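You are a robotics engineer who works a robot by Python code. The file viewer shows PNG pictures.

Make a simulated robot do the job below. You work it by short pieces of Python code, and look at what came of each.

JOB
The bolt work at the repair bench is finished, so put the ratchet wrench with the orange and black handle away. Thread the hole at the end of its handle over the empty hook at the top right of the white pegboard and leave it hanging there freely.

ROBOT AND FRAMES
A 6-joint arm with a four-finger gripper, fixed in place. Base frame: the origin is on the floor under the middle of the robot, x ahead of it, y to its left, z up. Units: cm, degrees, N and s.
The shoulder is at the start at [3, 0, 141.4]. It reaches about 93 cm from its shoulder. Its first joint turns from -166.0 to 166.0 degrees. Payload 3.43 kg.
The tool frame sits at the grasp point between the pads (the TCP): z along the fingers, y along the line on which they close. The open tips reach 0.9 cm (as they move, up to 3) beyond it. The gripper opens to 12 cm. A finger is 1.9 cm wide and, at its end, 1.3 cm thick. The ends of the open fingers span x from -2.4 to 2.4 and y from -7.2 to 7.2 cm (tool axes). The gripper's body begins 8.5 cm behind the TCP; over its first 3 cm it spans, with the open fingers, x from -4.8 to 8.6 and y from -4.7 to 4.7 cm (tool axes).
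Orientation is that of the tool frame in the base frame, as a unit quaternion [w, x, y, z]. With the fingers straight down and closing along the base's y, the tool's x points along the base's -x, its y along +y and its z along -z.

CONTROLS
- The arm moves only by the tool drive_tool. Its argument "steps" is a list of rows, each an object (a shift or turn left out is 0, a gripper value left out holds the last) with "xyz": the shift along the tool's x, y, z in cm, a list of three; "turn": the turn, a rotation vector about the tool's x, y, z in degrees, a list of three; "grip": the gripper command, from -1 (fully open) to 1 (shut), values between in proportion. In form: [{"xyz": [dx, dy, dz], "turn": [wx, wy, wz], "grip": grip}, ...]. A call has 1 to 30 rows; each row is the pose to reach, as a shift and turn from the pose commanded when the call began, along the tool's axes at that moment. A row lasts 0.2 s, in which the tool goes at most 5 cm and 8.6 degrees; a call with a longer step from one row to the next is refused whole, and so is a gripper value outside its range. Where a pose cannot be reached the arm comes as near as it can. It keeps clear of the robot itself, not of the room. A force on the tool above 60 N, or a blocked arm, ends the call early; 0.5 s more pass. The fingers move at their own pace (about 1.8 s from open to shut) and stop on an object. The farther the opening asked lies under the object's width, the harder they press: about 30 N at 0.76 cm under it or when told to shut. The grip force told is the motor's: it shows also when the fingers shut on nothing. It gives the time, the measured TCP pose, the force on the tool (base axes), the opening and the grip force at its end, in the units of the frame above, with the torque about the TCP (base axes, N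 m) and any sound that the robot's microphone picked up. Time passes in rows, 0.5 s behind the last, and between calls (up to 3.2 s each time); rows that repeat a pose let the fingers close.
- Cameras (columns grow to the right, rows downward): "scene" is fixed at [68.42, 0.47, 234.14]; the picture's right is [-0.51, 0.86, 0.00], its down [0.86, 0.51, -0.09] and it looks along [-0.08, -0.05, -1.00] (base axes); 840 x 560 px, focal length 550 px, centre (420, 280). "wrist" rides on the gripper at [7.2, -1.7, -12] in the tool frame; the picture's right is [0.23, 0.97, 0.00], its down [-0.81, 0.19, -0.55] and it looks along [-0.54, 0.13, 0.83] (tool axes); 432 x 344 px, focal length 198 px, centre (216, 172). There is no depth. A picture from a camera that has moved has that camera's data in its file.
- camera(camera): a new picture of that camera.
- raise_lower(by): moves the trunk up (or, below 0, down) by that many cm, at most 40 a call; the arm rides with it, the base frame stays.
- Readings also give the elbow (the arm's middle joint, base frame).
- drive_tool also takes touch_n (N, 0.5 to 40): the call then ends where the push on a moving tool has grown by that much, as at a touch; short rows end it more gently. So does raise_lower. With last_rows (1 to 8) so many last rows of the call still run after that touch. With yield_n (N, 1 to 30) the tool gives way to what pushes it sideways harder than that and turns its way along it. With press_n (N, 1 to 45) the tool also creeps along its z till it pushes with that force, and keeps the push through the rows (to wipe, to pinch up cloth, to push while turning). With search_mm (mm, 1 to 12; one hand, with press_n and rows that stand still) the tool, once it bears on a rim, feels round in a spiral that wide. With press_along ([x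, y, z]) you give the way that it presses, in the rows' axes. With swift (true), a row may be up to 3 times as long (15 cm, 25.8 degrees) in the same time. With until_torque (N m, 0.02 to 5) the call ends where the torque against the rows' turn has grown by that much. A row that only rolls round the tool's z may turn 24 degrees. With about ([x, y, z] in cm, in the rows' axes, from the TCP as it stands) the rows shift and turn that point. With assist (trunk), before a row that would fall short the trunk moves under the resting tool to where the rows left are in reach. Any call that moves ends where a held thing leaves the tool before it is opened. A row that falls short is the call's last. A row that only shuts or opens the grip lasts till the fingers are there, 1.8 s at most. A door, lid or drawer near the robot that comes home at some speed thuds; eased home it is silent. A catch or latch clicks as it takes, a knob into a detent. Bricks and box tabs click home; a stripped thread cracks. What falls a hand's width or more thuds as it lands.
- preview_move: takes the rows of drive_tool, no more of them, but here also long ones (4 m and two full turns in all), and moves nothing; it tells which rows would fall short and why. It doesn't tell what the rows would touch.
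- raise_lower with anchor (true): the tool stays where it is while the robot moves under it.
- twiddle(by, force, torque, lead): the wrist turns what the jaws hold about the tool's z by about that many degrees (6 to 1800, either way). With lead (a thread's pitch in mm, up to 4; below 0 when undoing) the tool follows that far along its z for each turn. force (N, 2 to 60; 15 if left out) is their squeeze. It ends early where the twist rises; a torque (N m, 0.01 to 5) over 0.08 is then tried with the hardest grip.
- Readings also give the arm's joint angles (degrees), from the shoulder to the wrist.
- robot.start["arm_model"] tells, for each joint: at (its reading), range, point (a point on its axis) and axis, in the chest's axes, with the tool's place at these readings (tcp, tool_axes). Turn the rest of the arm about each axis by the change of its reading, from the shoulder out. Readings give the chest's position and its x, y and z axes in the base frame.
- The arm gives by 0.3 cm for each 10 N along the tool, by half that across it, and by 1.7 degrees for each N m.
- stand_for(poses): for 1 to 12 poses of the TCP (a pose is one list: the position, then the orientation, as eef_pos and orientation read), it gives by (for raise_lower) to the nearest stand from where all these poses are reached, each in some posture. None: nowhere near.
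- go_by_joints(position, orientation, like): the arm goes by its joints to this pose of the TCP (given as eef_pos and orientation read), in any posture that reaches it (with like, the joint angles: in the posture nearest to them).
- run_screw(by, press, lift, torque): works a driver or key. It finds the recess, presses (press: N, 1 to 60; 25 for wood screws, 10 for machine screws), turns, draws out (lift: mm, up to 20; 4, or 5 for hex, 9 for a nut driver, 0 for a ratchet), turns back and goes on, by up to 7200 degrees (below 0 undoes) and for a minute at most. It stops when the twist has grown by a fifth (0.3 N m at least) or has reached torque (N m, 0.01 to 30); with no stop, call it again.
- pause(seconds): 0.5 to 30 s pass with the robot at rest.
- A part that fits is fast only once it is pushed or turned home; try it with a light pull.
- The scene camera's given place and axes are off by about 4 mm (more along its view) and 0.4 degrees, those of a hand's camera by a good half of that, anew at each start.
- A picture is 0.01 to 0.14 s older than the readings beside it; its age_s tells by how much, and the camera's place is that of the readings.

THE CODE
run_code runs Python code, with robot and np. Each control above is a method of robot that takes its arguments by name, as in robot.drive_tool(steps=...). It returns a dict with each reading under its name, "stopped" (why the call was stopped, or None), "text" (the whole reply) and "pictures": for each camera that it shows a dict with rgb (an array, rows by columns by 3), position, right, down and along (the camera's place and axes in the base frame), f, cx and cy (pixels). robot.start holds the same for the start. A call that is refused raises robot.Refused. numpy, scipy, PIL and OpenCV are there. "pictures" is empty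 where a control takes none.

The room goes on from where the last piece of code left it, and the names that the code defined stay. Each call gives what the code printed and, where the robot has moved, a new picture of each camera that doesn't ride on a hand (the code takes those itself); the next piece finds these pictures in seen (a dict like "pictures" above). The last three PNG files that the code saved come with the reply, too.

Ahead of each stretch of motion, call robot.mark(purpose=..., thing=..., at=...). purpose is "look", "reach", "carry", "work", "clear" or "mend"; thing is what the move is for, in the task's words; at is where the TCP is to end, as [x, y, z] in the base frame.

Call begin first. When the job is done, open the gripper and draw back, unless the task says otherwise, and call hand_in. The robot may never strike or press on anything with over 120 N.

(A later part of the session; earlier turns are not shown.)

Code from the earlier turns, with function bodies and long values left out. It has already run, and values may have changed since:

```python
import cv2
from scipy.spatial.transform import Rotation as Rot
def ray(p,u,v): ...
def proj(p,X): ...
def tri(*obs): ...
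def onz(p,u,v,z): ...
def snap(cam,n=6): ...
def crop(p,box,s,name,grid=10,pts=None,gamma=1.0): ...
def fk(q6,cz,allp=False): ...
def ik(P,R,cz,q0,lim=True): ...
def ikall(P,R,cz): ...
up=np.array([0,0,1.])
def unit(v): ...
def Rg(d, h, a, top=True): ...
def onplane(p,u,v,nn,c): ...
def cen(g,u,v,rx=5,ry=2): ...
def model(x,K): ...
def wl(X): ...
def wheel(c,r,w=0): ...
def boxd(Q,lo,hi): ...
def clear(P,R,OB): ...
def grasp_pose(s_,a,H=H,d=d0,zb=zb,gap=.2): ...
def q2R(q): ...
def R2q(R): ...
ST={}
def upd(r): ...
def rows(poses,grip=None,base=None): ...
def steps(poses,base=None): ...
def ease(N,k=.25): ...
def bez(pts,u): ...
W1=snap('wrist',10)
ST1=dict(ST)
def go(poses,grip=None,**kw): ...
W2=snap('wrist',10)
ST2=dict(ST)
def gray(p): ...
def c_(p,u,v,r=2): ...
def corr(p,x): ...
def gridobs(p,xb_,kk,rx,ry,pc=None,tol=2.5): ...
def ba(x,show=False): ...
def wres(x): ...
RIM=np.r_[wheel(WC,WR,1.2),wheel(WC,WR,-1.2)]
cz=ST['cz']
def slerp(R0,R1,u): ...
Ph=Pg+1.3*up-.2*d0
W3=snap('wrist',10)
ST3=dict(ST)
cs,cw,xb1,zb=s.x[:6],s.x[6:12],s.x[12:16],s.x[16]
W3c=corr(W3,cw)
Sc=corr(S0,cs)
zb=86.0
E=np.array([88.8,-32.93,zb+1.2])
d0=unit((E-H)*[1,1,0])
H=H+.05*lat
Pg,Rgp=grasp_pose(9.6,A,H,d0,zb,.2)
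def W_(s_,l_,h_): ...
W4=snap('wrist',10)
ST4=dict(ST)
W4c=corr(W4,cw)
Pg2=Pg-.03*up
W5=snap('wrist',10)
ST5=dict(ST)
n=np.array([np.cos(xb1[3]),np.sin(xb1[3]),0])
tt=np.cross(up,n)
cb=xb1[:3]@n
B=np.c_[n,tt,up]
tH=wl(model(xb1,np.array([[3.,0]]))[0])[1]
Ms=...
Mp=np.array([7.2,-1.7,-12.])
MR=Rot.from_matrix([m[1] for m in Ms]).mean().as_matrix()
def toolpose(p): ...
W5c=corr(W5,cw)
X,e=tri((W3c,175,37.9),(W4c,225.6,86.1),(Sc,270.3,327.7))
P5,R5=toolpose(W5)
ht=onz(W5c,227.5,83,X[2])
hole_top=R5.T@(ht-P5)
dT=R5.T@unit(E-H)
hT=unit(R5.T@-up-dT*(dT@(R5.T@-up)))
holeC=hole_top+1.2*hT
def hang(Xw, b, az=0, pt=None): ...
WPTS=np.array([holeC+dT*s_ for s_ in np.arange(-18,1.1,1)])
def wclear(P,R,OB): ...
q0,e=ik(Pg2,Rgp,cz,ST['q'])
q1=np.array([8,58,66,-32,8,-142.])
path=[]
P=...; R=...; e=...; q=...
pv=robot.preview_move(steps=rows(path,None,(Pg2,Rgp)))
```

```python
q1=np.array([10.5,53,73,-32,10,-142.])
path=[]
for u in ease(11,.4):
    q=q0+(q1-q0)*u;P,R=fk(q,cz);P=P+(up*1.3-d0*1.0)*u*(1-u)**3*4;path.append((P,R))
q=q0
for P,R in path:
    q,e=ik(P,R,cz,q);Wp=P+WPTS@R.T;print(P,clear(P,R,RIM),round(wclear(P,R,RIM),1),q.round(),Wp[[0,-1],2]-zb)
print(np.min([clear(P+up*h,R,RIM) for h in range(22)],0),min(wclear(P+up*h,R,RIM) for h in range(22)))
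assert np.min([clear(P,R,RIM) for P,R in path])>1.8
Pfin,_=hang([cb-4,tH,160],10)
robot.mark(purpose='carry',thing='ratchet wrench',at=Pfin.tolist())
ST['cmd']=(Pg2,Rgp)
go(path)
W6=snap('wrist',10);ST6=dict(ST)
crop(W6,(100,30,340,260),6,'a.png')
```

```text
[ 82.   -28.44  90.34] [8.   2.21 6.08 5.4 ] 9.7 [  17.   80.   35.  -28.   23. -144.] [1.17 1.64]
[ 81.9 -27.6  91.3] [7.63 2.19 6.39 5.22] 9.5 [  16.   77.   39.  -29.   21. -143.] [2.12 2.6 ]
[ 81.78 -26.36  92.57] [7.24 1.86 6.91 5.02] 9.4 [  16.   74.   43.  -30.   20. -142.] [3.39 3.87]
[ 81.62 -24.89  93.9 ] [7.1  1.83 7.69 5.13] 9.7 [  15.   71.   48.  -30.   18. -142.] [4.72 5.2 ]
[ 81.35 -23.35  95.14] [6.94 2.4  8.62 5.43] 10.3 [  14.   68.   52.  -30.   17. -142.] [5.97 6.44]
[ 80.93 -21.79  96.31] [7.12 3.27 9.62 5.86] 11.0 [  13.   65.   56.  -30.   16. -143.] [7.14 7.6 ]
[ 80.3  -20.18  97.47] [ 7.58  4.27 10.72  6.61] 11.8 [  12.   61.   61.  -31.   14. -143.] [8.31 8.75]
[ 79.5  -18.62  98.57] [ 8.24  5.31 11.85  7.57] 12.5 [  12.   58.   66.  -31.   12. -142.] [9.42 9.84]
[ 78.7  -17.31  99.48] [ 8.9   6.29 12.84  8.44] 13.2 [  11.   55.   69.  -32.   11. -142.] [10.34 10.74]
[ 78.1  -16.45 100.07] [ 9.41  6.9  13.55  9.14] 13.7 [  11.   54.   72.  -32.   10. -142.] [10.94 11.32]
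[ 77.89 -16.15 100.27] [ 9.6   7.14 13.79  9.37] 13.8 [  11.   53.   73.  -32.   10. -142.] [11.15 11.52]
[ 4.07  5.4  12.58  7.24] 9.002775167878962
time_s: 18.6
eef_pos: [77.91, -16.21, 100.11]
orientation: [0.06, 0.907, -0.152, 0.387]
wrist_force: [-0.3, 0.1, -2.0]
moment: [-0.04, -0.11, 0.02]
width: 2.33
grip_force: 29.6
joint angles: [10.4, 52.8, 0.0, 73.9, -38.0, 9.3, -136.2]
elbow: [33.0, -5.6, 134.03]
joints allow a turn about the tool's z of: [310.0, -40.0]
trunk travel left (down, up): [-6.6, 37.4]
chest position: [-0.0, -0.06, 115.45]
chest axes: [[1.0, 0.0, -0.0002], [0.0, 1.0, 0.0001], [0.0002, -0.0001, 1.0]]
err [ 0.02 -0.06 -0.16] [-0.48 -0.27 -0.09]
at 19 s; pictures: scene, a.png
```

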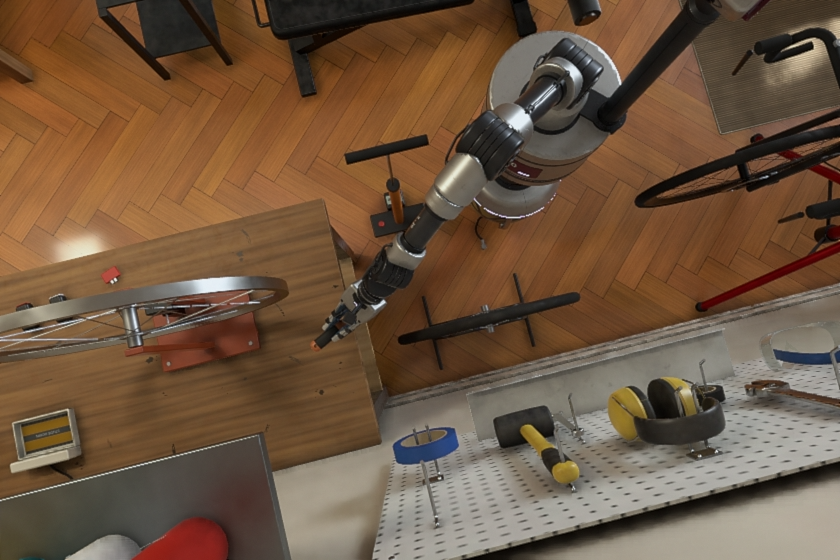

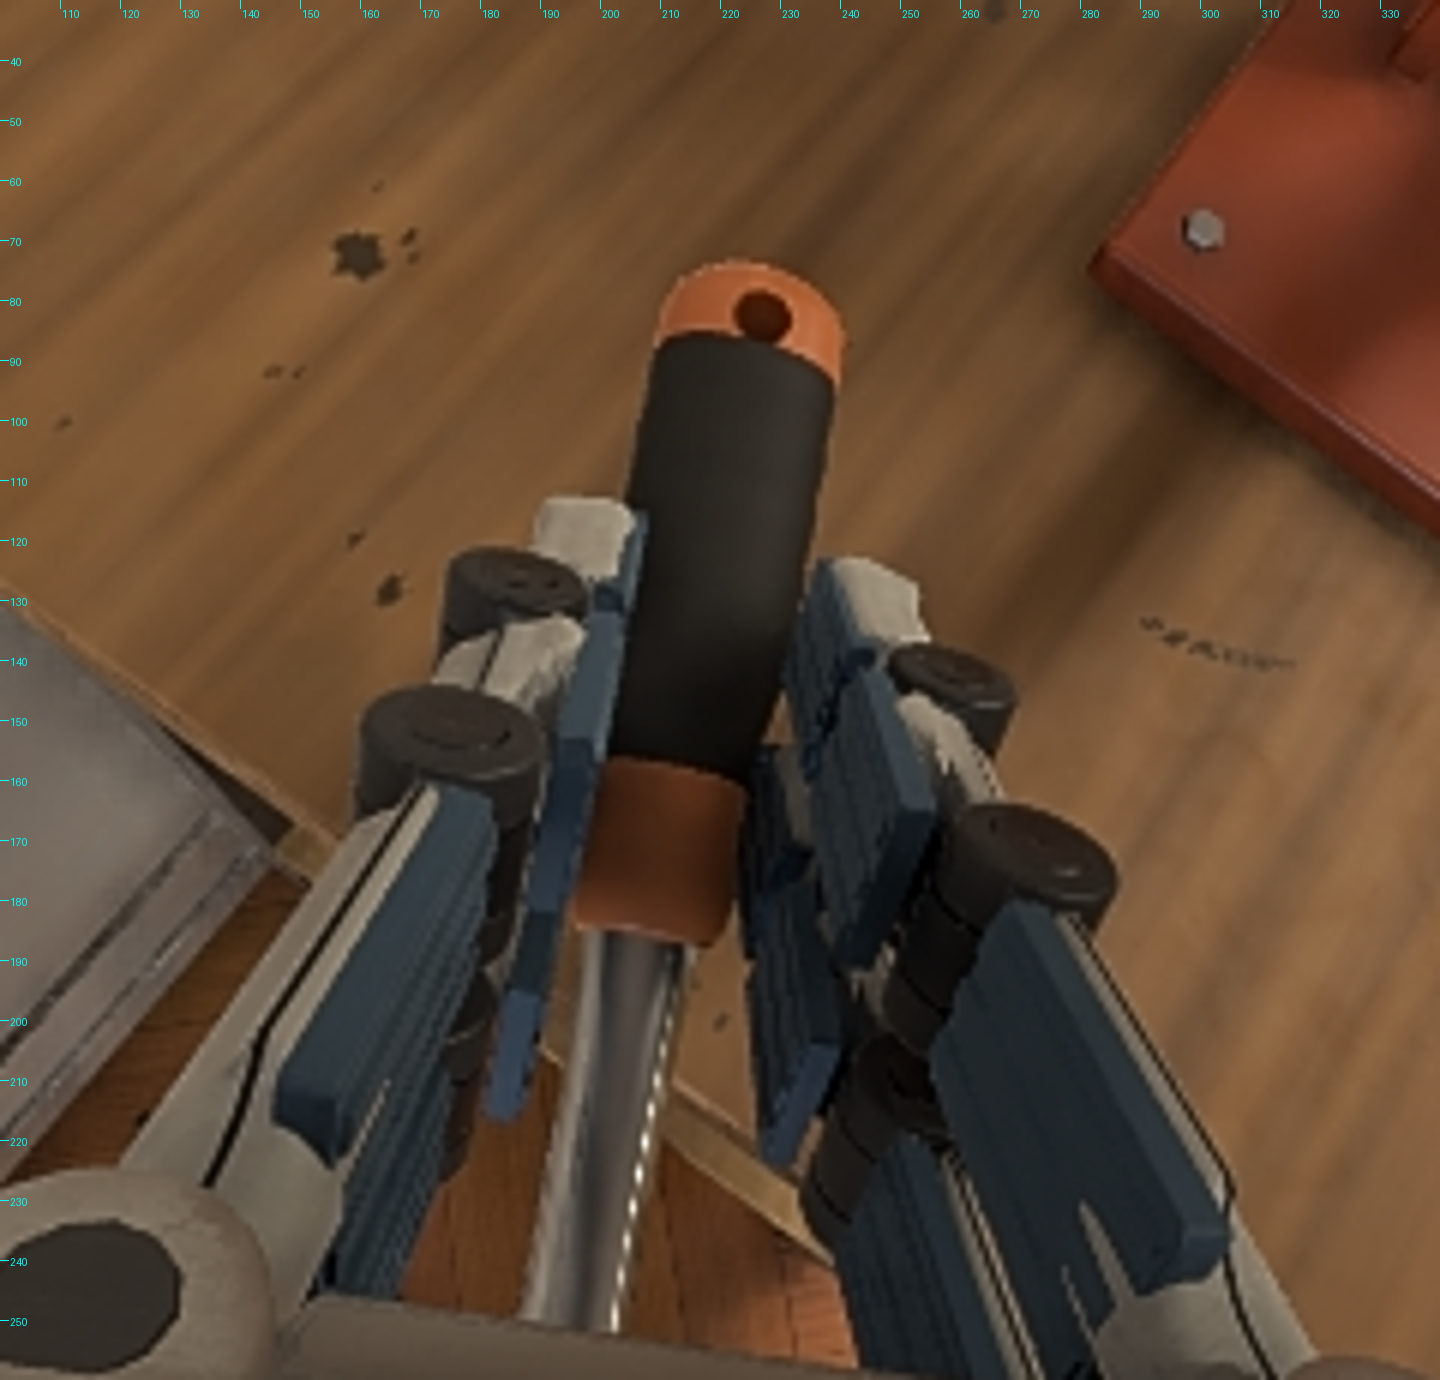

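```python
r=upd(robot.raise_lower(by=20.5));print(r['text']);cz=ST['cz']
PA,RA=hang([cb-14,tH-11,160],35);qA,e=ik(PA,RA,cz,[20,45,60,-70,-70,-120]);print(qA,e)
q0,e=ik(ST['P'],ST['R'],cz,ST['q']);print(q0)
path=[fk(q0+(qA-q0)*u,cz) for u in ease(19,.3)]
for P,R in path:
    print(P,clear(P,R,RIM),round(wclear(P,R,RIM),1),wl(P+R@holeC))
print(steps(path).max(0))
pv=robot.preview_move(steps=rows(path));print({k:v for k,v in pv.items() if k!='pictures'})
```

```text
time_s: 21.7
eef_pos: [77.86, -16.39, 120.5]
orientation: [0.06, 0.907, -0.153, 0.387]
wrist_force: [-0.6, -0.5, -2.4]
moment: [-0.01, -0.08, 0.04]
width: 2.33
grip_force: 29.8
joint angles: [10.4, 52.8, 0.0, 73.9, -37.9, 9.3, -136.2]
elbow: [32.92, -5.77, 154.19]
trunk travel left (down, up): [-27.1, 16.9]
chest position: [-0.03, 0.04, 135.89]
chest axes: [[1.0, 0.0, -0.0001], [0.0, 1.0, 0.0001], [0.0001, -0.0001, 1.0]]
[ 21.69  67.23  20.58 -80.5  -66.87 -92.08] 1.875332060938752e-12
[  10.57   53.18   73.29  -36.48    9.5  -137.69]
[ 78.29 -16.45 120.9 ] [ 3.9   5.84 13.21  7.73] 8.9 [ 47.06 -74.28 118.31]
[ 79.52 -16.61 122.09] [ 4.06  5.79 13.11  7.36] 9.1 [ 47.98 -75.3  119.88]
[ 81.32 -16.79 124.04] [ 4.3   5.93 13.09  6.87] 9.4 [ 49.36 -76.73 122.42]
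[ 83.39 -16.9  126.64] [ 4.66  6.14 13.21  6.54] 9.9 [ 51.04 -78.25 125.79]
[ 85.42 -16.87 129.71] [ 5.07  6.4  13.53  6.48] 10.4 [ 52.8  -79.51 129.71]
[ 87.12 -16.64 132.98] [ 5.5   6.78 14.03  6.45] 10.9 [ 54.47 -80.3  133.84]
[ 88.4  -16.22 136.21] [ 6.17  7.14 14.68  6.44] 11.7 [ 55.93 -80.55 137.87]
[ 89.24 -15.63 139.34] [ 7.02  7.46 15.47  6.63] 12.7 [ 57.19 -80.28 141.73]
[ 89.66 -14.89 142.3 ] [ 7.97  7.92 16.37  6.88] 13.6 [ 58.23 -79.53 145.35]
[ 89.7  -14.03 145.03] [ 8.92  8.55 17.33  7.13] 14.5 [ 59.07 -78.35 148.65]
[ 89.37 -13.06 147.51] [ 9.91  9.26 18.36  7.4 ] 15.3 [ 59.71 -76.79 151.59]
[ 88.72 -12.04 149.67] [10.9  10.03 19.4   7.74] 16.1 [ 60.16 -74.92 154.13]
[ 87.78 -10.97 151.5 ] [11.91 10.79 20.46  8.02] 16.8 [ 60.4  -72.78 156.22]
[ 86.58  -9.92 152.98] [12.94 11.57 21.51  8.42] 17.4 [ 60.46 -70.47 157.86]
[ 85.25  -8.95 154.05] [13.87 12.27 22.46  8.79] 17.8 [ 60.35 -68.15 158.98]
[ 83.96  -8.16 154.71] [14.62 12.87 23.26  9.15] 18.2 [ 60.11 -66.09 159.62]
[ 82.89  -7.6  155.06] [15.16 13.3  23.85  9.39] 18.4 [ 59.84 -64.49 159.9 ]
[ 82.19  -7.27 155.2 ] [15.48 13.56 24.2   9.57] 18.5 [ 59.63 -63.48 159.99]
[ 81.95  -7.16 155.24] [15.58 13.64 24.32  9.62] 18.5 [ 59.55 -63.14 160.  ]
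[3.69 6.71]
{'stopped': None, 'text': 'every row is in reach', 'every row is in reach': ''}
at 22 s; pictures: scene
```

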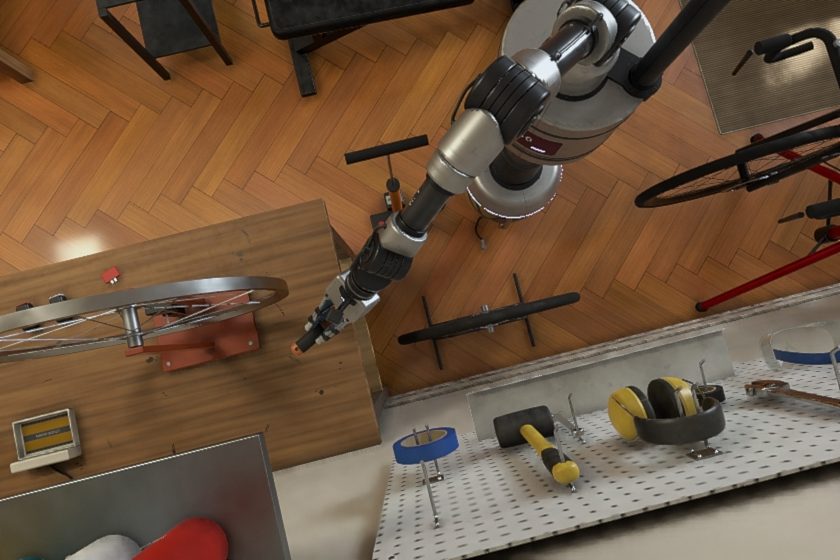

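```python
PA,RA=hang([cb-18,tH-7.5,159],33);qA,e=ik(PA,RA,cz,[20,45,60,-70,-70,-120]);print(qA,e)
qm=(q0+qA)/2+np.array([-4,-9,16,0,-6,-8])
path=[fk(bez([q0,qm,qA],u),cz) for u in ease(19,.3)]
for (P,R),u in zip(path,ease(19,.3)):
    print(P,clear(P,R,RIM),round(wclear(P,R,RIM),1),wl(P+R@holeC),bez([q0,qm,qA],u).round())
print(steps(path).max(0))
pv=robot.preview_move(steps=rows(path));print(pv['text'])
```

```text
[  23.55   50.61   57.18  -71.82  -73.95 -112.91] 1.3623111785855462e-13
[ 78.08 -16.28 120.85] [ 4.01  6.   13.38  7.93] 9.0 [ 47.06 -73.99 118.24] [  11.   53.   73.  -37.    9. -138.]
[ 78.71 -15.97 121.9 ] [ 4.46  6.42 13.78  8.08] 9.4 [ 47.98 -74.18 119.59] [  11.   52.   74.  -38.    6. -137.]
[ 79.63 -15.43 123.59] [ 5.18  7.18 14.45  8.39] 10.2 [ 49.39 -74.38 121.76] [  11.   52.   74.  -39.    2. -137.]
[ 80.68 -14.68 125.81] [ 6.08  8.1  15.31  8.92] 11.0 [ 51.11 -74.44 124.6 ] [  11.   51.   75.  -41.   -3. -136.]
[ 81.69 -13.78 128.41] [ 7.05  9.02 16.34  9.63] 11.9 [ 52.93 -74.27 127.92] [  12.   50.   75.  -43.   -9. -135.]
[ 82.51 -12.8  131.18] [ 7.97  9.8  17.45 10.29] 12.8 [ 54.64 -73.81 131.41] [  12.   49.   75.  -46.  -15. -134.]
[ 83.07 -11.82 133.93] [ 8.83 10.35 18.52 10.65] 13.5 [ 56.09 -73.1  134.88] [  13.   48.   75.  -48.  -21. -133.]
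[ 83.38 -10.88 136.64] [ 9.66 10.82 19.55 10.75] 14.1 [ 57.28 -72.17 138.26] [  14.   48.   75.  -51.  -27. -132.]
[ 83.44  -9.99 139.27] [10.42 11.4  20.55 10.89] 14.8 [ 58.19 -71.06 141.52] [  15.   48.   74.  -53.  -32. -130.]
[ 83.26  -9.18 141.78] [11.18 11.95 21.45 11.17] 15.5 [ 58.8  -69.79 144.61] [  16.   47.   73.  -55.  -38. -128.]
[ 82.86  -8.48 144.16] [11.96 12.42 22.31 11.49] 16.3 [ 59.13 -68.41 147.5 ] [  16.   47.   71.  -58.  -44. -127.]
[ 82.24  -7.9  146.36] [12.72 12.8  23.05 11.79] 16.9 [ 59.17 -66.95 150.16] [  17.   47.   70.  -60.  -49. -125.]
[ 81.43  -7.47 148.37] [13.43 13.17 23.71 12.03] 17.4 [ 58.93 -65.44 152.55] [  19.   48.   68.  -62.  -54. -123.]
[ 80.46  -7.2  150.16] [14.04 13.53 24.31 12.12] 17.9 [ 58.43 -63.92 154.66] [  20.   48.   65.  -65.  -59. -120.]
[ 79.39  -7.1  151.64] [14.58 13.78 24.76 12.21] 18.1 [ 57.72 -62.49 156.36] [  21.   49.   63.  -67.  -64. -118.]
[ 78.36  -7.14 152.74] [14.93 14.   25.1  12.2 ] 18.3 [ 56.93 -61.28 157.61] [  22.   50.   61.  -69.  -68. -116.]
[ 77.52  -7.26 153.47] [15.16 14.1  25.34 12.08] 18.3 [ 56.22 -60.38 158.42] [  23.   50.   59.  -71.  -71. -114.]
[ 76.96  -7.37 153.88] [15.29 14.15 25.49 12.03] 18.3 [ 55.72 -59.82 158.86] [  23.   50.   58.  -71.  -73. -113.]
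[ 76.76  -7.42 154.  ] [15.33 14.17 25.53 12.01] 18.3 [ 55.55 -59.64 159.  ] [  24.   51.   57.  -72.  -74. -113.]
[3.04 6.34]
every row is in reach
at 22 s; pictures: scene
```

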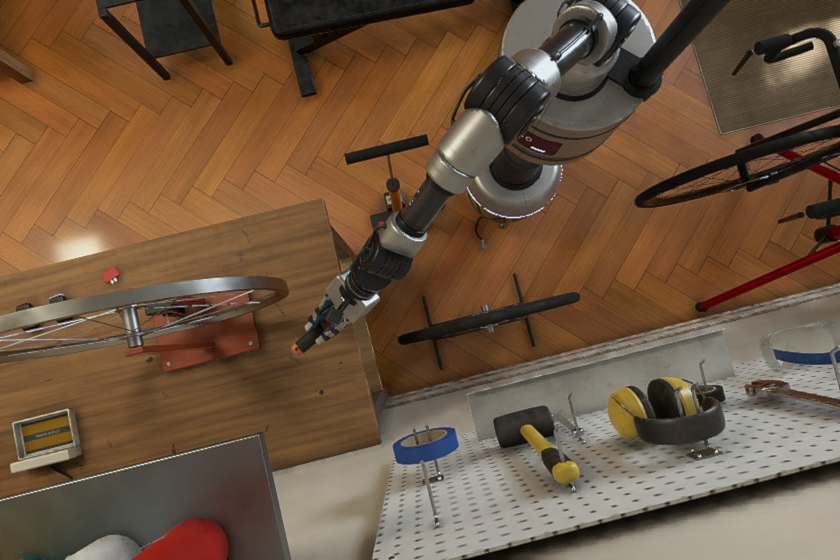

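```python
go(path);ST['cmd']=None
W7=snap('wrist',16);S7=snap('scene',16);ST7=dict(ST);W7c=corr(W7,cw)
KK=np.array([(i,j) for i in range(0,16) for j in range(-16,4)],float)
crop(W7,(0,0,432,344),4,'a.png',grid=20,pts=proj(W7c,model(xb1,KK)))
crop(W7,(140,50,250,120),14,'b.png')
crop(S7,(320,340,480,550),6,'c.png')
```

```text
time_s: 25.9
eef_pos: [76.82, -7.26, 154.13]
orientation: [-0.297, 0.583, 0.244, 0.715]
wrist_force: [0.1, 0.6, -2.7]
moment: [0.0, -0.01, -0.01]
width: 2.33
grip_force: 29.5
joint angles: [23.5, 50.4, 0.0, 57.3, -71.9, -74.0, -112.7]
elbow: [30.11, -11.41, 155.74]
joints allow a turn about the tool's z of: [280.0, -60.0]
trunk travel left (down, up): [-27.1, 16.9]
chest position: [-0.02, 0.06, 135.9]
chest axes: [[1.0, 0.0, -0.0002], [0.0, 1.0, -0.0001], [0.0002, 0.0001, 1.0]]
err [0.06 0.16 0.13] [0.12 0.17 0.09]
at 26 s; pictures: scene, a.png, b.png, c.png
```

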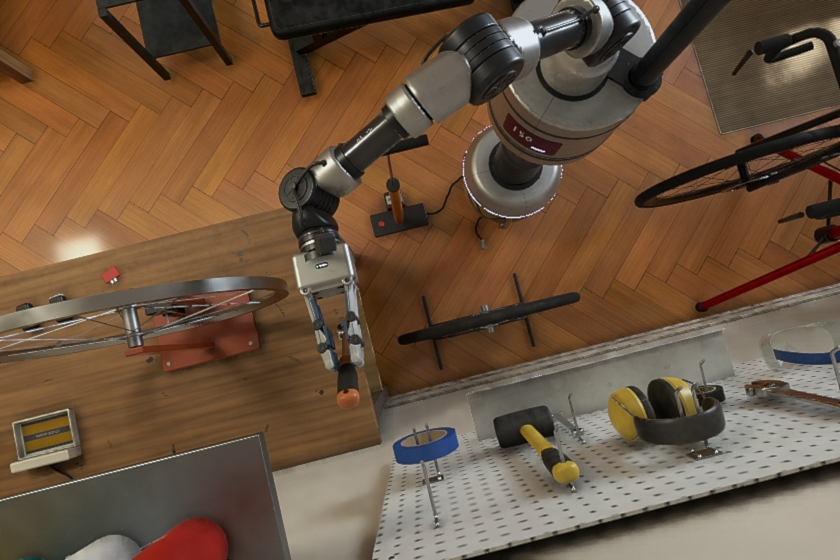

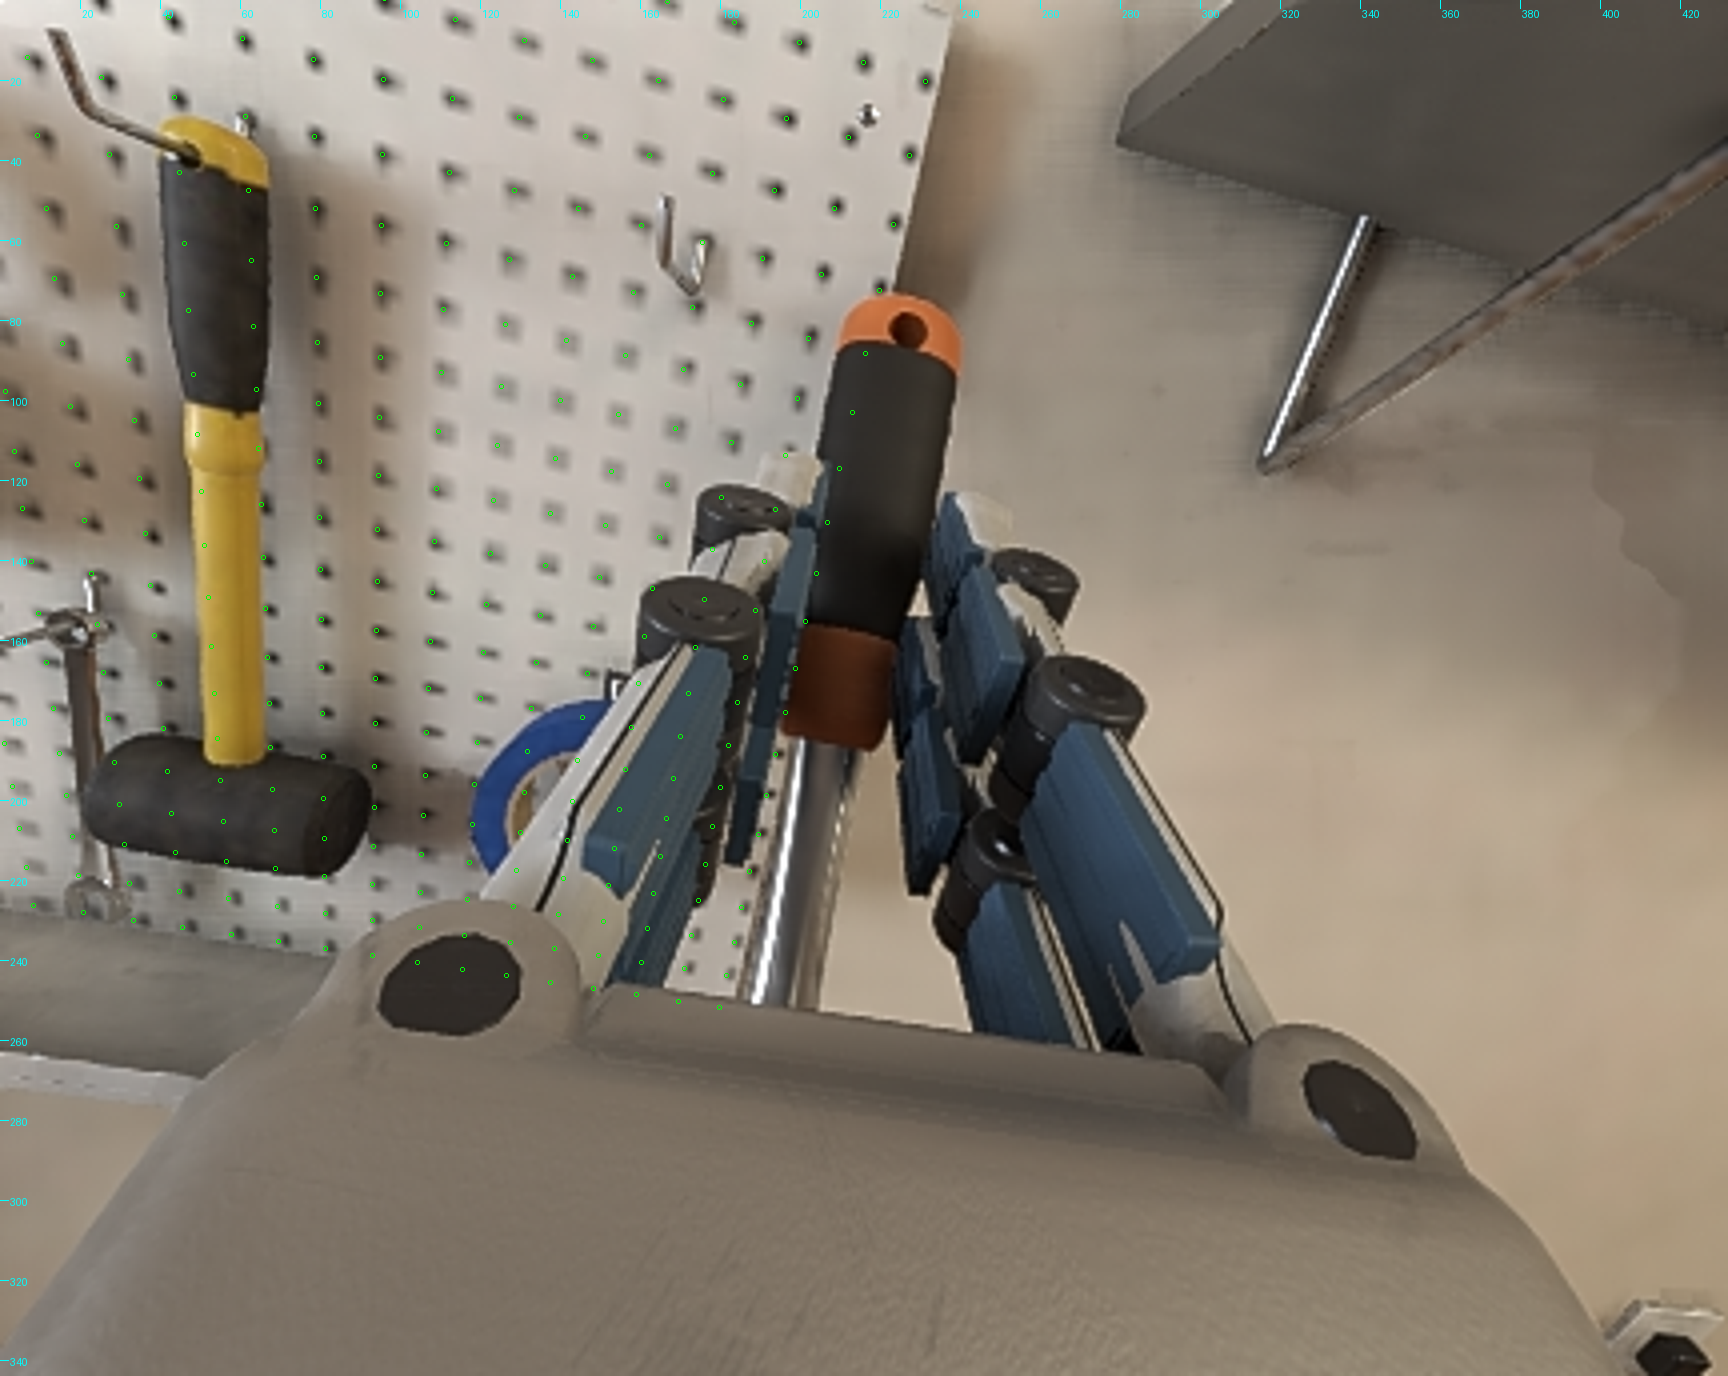

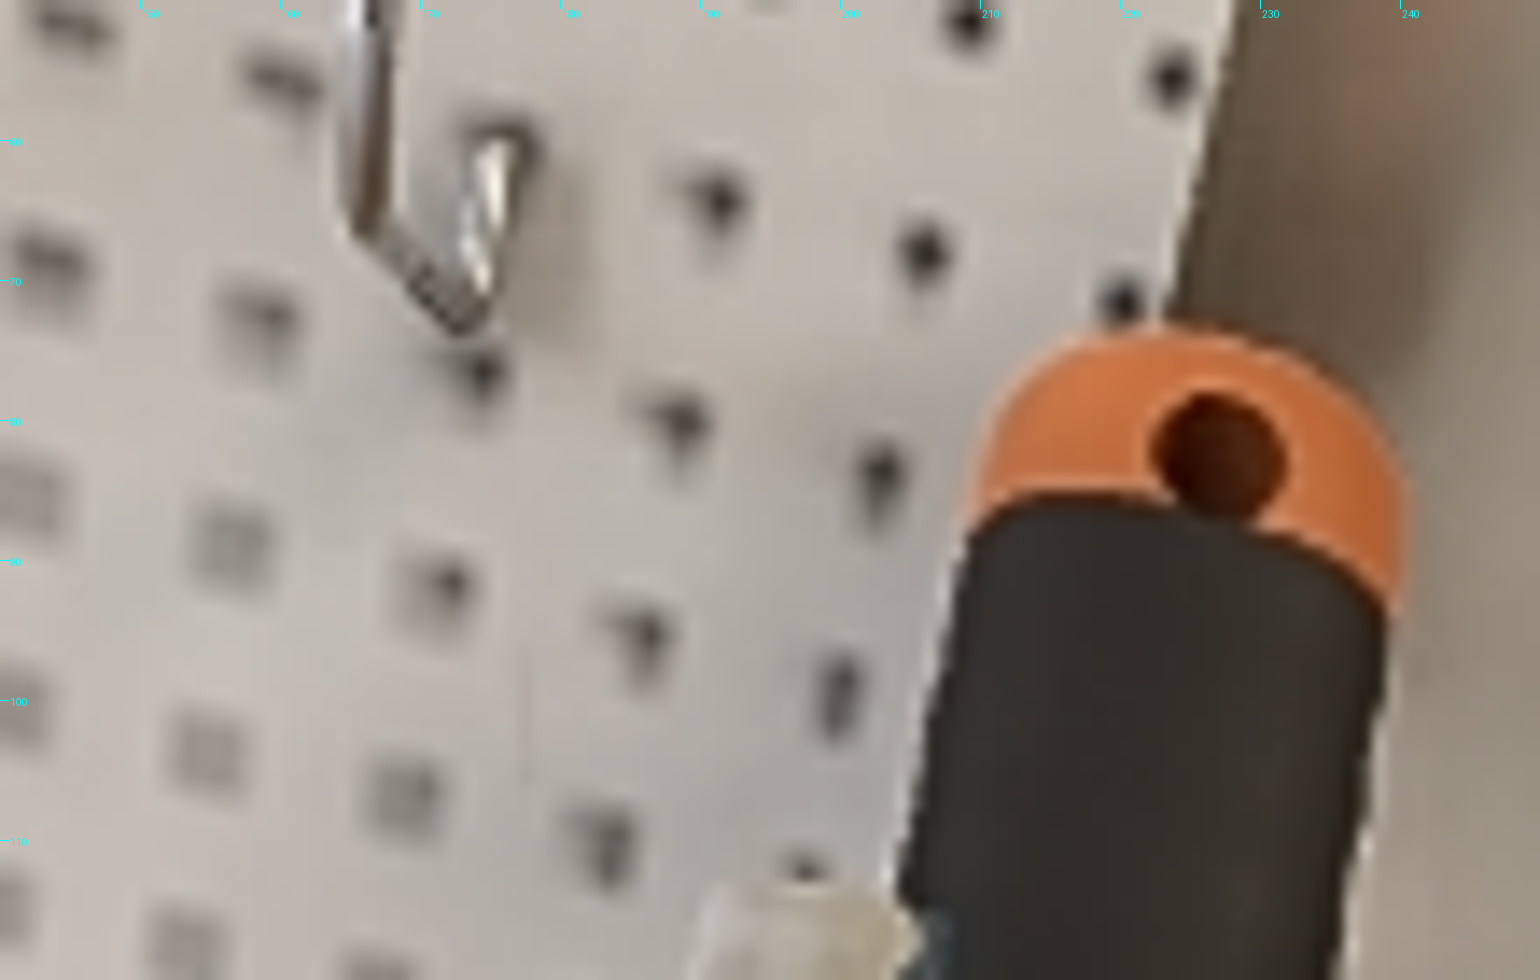

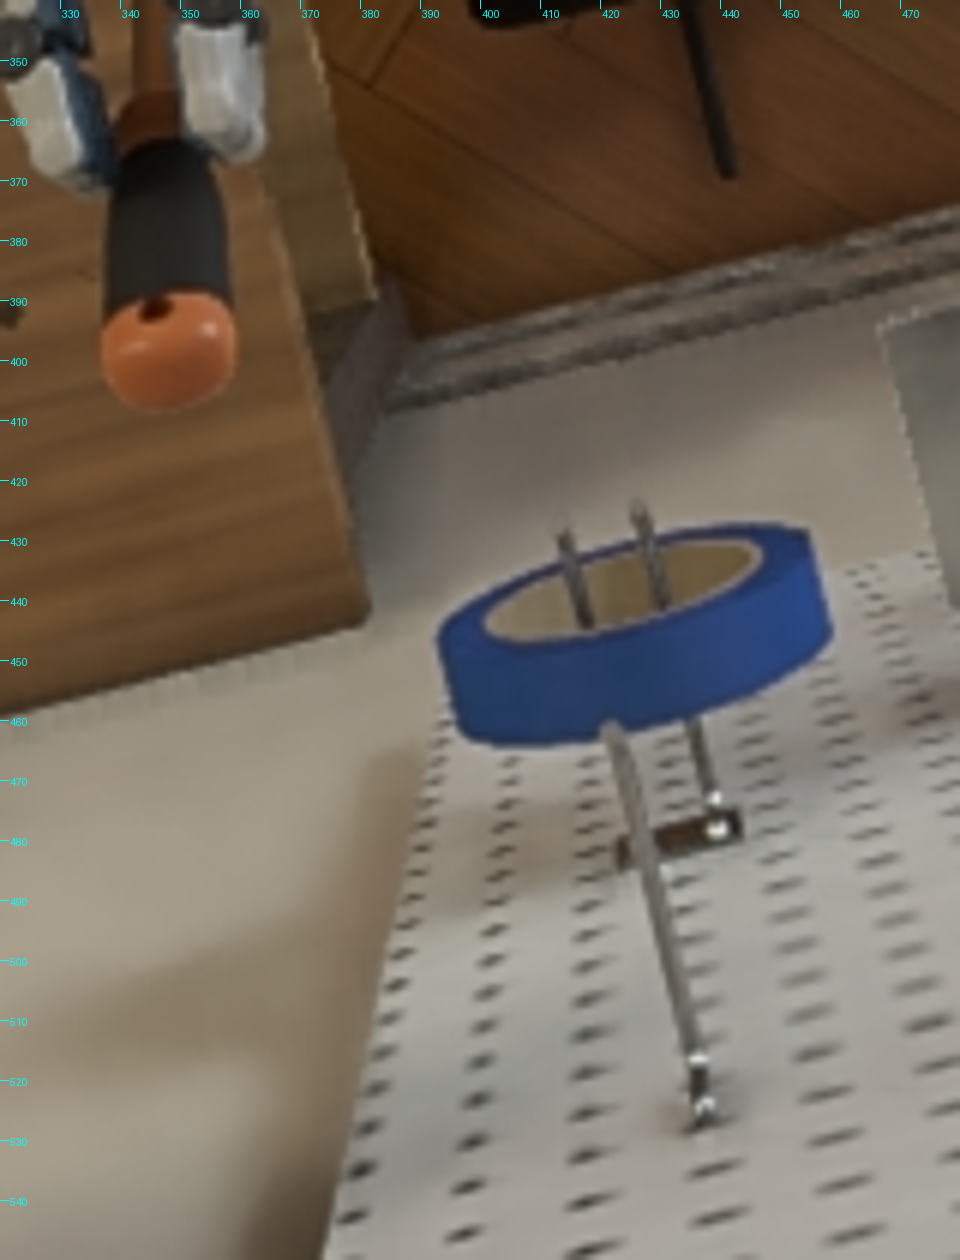

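```python
kk7=[(i,j) for i in range(0,9) for j in range(-1,4) if (i,j) not in((3,0),(3,-1),(4,0),(0,-1))]+[(i,j) for i in range(3,9) for j in range(-6,-1)]+[(i,j) for i in(7,8) for j in range(-9,-6)]+[(i,j) for i in(12,13,14) for j in range(-6,-1)]
GR7=gridobs(W7,xb1,kk7,5,4,W7c);e=proj(W7c,model(xb1,GR7[0]))-GR7[1];print(len(e),e.mean(0),e.std(0))
print('cam',wl(W7c['position']))
tM=tH+7*2.54
for uv_ in((14,7.5),(18,18),(21.5,26.3),(25,29.8),(35,34),(46,38)): print('mallet hook',wl(onplane(W7c,*uv_,tt,tM))-[cb,tM,0])
print('mallet tip',wl(tri((W7c,14,7.5),(Sc,557,425.3))[0])-[cb,tM,0])
print('tip',wl(tri((W7c,166.6,49),(Sc,421.6,461.3))[0])-[cb,tH,0],tri((W7c,166.6,49),(Sc,421.6,461.3))[1])
for uv_ in((166.6,49),(166.2,58),(166.3,64),(168,67.5),(172.8,72.3)): print('hook',wl(onplane(W7c,*uv_,tt,tH))-[cb,tH,0])
X,e=tri((W7c,227,82.7),(Sc,345.7,391.2));P7,R7=toolpose(W7);print('hole',wl(X),e,R7.T@(X-P7),hole_top)
crop(W7,(152,42,190,80),28,'a.png',grid=5)
crop(W7,(0,0,75,55),18,'b.png',grid=5)
crop(S7,(410,452,450,532),16,'c.png',grid=5)
```

```text
72 [-0.59 -0.21] [0.67 0.51]
cam [ 35.7  -58.13 158.74]
mallet hook [ -8.15  -0.   162.26]
mallet hook [ -7.75   0.   161.34]
mallet hook [ -7.37   0.   160.59]
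mallet hook [ -6.89   0.   160.33]
mallet hook [ -5.33   0.   160.23]
mallet hook [ -3.37   0.   160.19]
mallet tip [ -8.44  -0.04 162.24]
tip [ -8.4    0.   162.36] [0.02, 0.02]
hook [ -8.29   0.   162.37]
hook [ -7.82  -0.   161.4 ]
hook [ -7.25   0.   160.75]
hook [ -5.73   0.   160.47]
hook [ -1.1   0.  160.2]
hole [ 54.51 -59.77 159.8 ] [0.03, 0.03] [ 4.43 -0.07  6.58] [ 4.38 -0.04  6.74]
at 26 s; pictures: a.png, b.png, c.png
```

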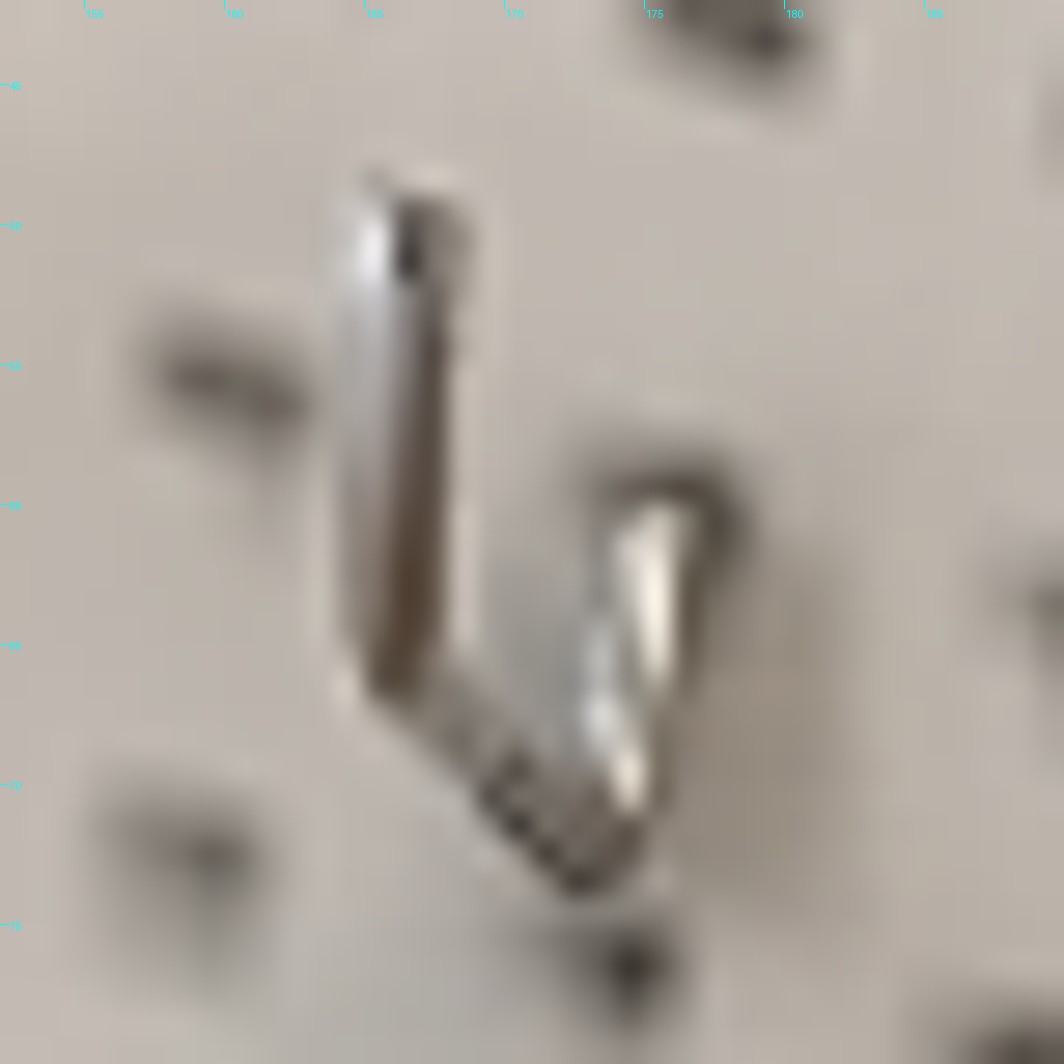

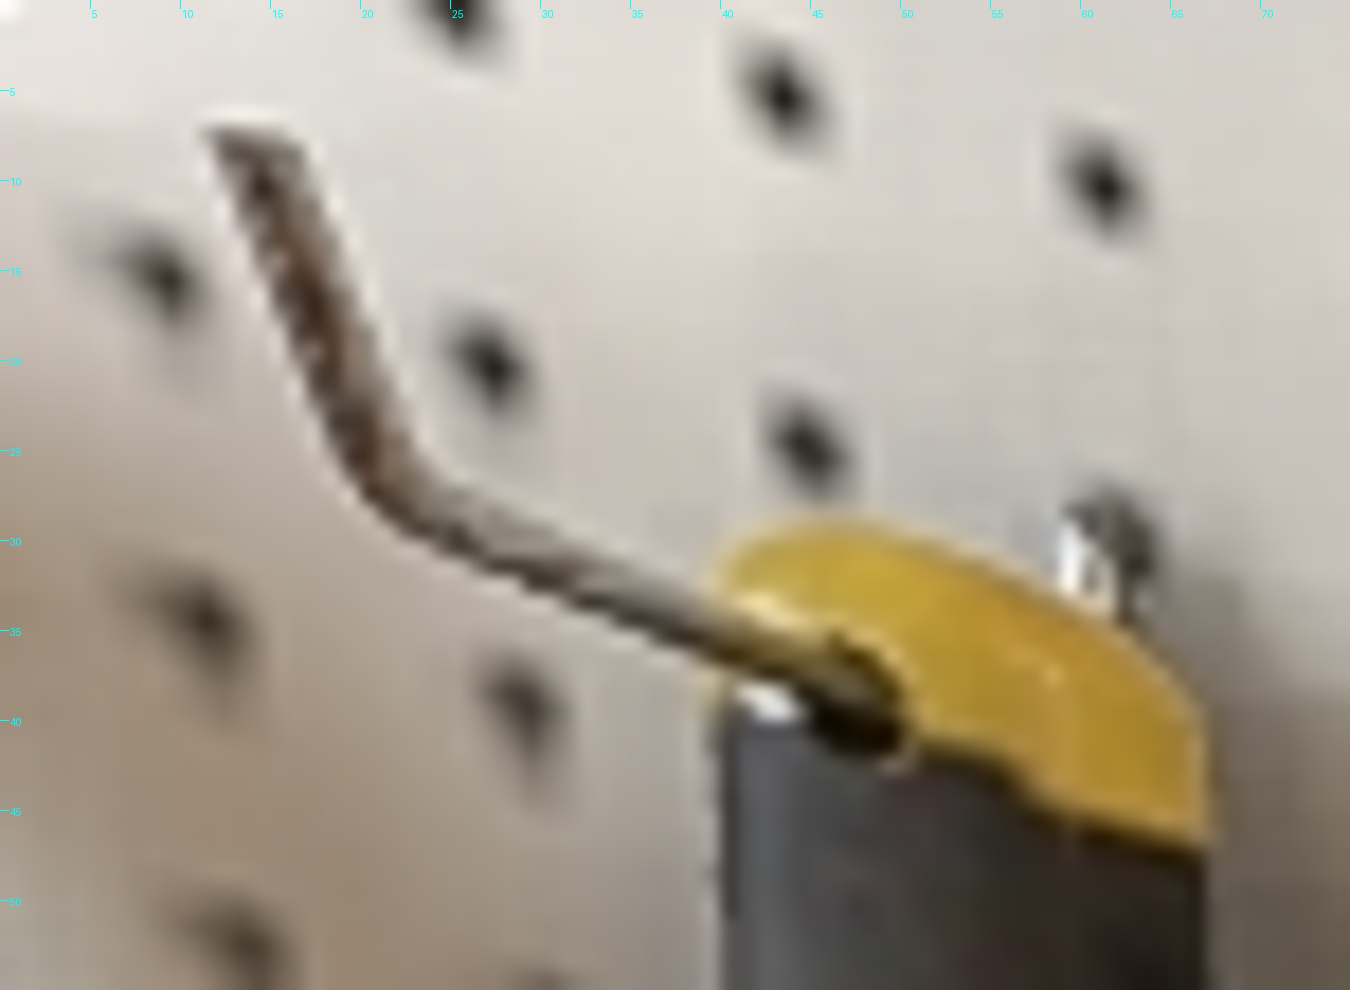

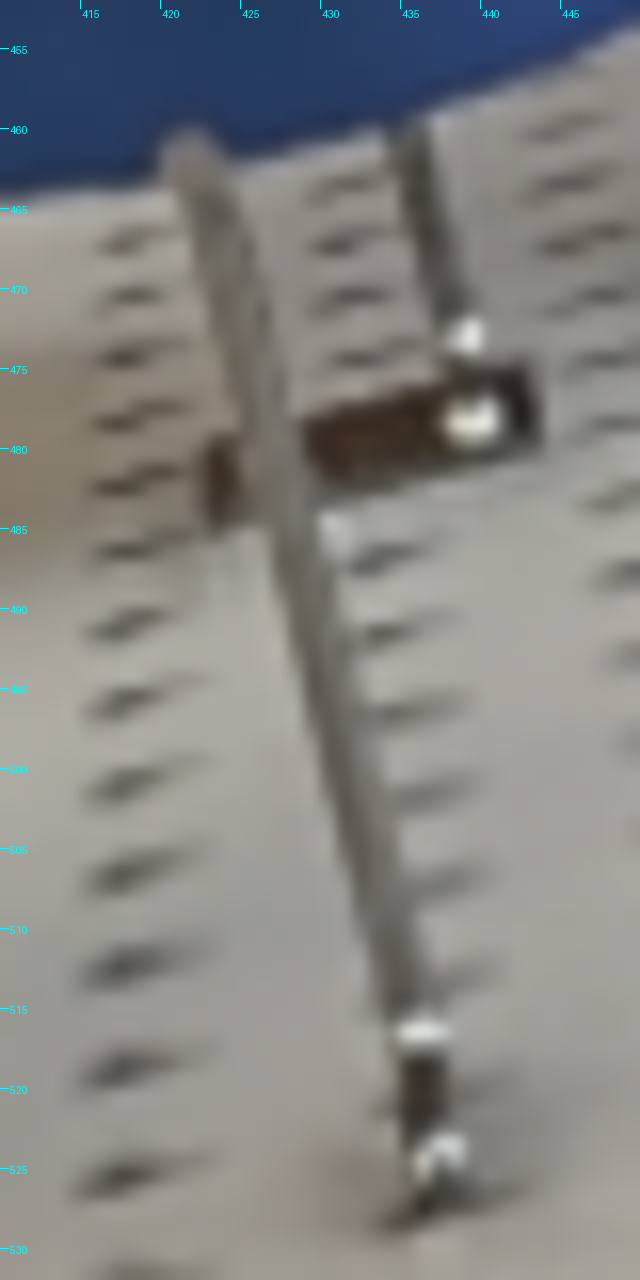

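```python
from scipy import ndimage as ndi
def holecen(p,u,v,r,thr=None):
    Z=8;x0,y0=int(u)-r,int(v)-r
    a=cv2.resize(p['rgb'][y0:y0+2*r+1,x0:x0+2*r+1].astype(np.float32),None,fx=Z,fy=Z,interpolation=cv2.INTER_CUBIC)
    G=a[...,1];c=np.array([(u-x0)*Z-.5,(v-y0)*Z-.5]);pts=[]
    for it in range(2):
        pts=[]
        for th in np.radians(np.arange(0,360,10)):
            rr=np.arange(0,(r-.5)*Z,.5);xy=c+rr[:,None]*[np.cos(th),np.sin(th)]
            g_=ndi.map_coordinates(G,[xy[:,1],xy[:,0]],order=1,mode='nearest');i=np.argmax(ndi.gaussian_filter1d(g_,4,order=1));pts.append(xy[i])
        el=cv2.fitEllipse(np.array(pts,np.float32));c=np.array(el[0])
    return (c+.5)/Z+[x0,y0],np.array(el[1])/Z
hw,sz=holecen(W7,227,82.7,7);print(hw,sz,holecen(W6,227,82.7,7),holecen(W5,227.5,83,7));hs,szs=holecen(S7,345.7,391.2,4);print(hs,szs)
X,e=tri((W7c,*hw),(Sc,*hs));print(R7.T@(X-P7),e,'dia',sz*((X-W7c['position'])@W7c['along'])/W7c['f'])
def edges(p,pc,Cw,lw,half,ch=None):
    # lateral offsets of both silhouette edges along the 3D line Cw+l*lw
    out=[]
    for sg in(-1,1):
        l=sg*np.arange(half-.45,half+.45,.005);U=proj(pc,Cw+l[:,None]*lw)
        g_=np.stack([ndi.map_coordinates(p['rgb'][...,k].astype(float),[U[:,1]-.5,U[:,0]-.5],order=3) for k in range(3)],1)
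        out.append(l[np.argmax(np.linalg.norm(ndi.gaussian_filter1d(g_,6,axis=0,order=1),axis=1))])
    return np.array([np.mean(out),out[1]-out[0]])
htT=R7.T@(X-P7);yT=np.array([0,1.,0])
for s_,half,th in((0,1.45,1.2),(-1.5,1.45,1.2),(-3,1.45,1.2),(-10.5,.7,1.2),(-12,.65,1.2),(-13.5,.6,1.2)):
    Cw=P7+R7@(htT+th*hT+s_*dT);print(s_,edges(W7,W7c,Cw,R7@yT,half),edges(S7,Sc,Cw,R7@yT,half))
crop(S7,(325,330,375,415),14,'a.png',grid=5,pts=proj(Sc,np.array([P7+R7@(htT+a_*hT+b_*dT) for a_,b_ in((0,0),(1.2,0),(2.4,0),(1.2,1.2),(2.2,.7))])))
crop(W7,(200,65,250,105),24,'b.png',grid=5,pts=proj(W7c,np.array([P7+R7@(htT+a_*hT+b_*dT) for a_,b_ in((0,0),(1.2,0),(2.4,0),(1.2,1.2),(.2,.7),(0,.43),(0,-.43))])))
```

```text
[227.16  82.66] [8.61 9.92] (array([227.16,  82.82]), array([8.38, 9.97])) (array([227.49,  83.26]), array([8.48, 9.62]))
[345.93 391.83] [3.23 5.96]
[ 4.42 -0.07  6.67] [0.02, 0.02] dia [0.75 0.87]
0 [0.04 2.77] [0.04 3.03]
-1.5 [0.01 2.95] [0.17 2.48]
-3 [0.2  2.81] [0.07 2.94]
-10.5 [0.07 0.91] [0.16 1.28]
-12 [0.13 1.31] [0.2  1.18]
-13.5 [0.23 1.06] [0.19 1.18]
at 26 s; pictures: a.png, b.png
```

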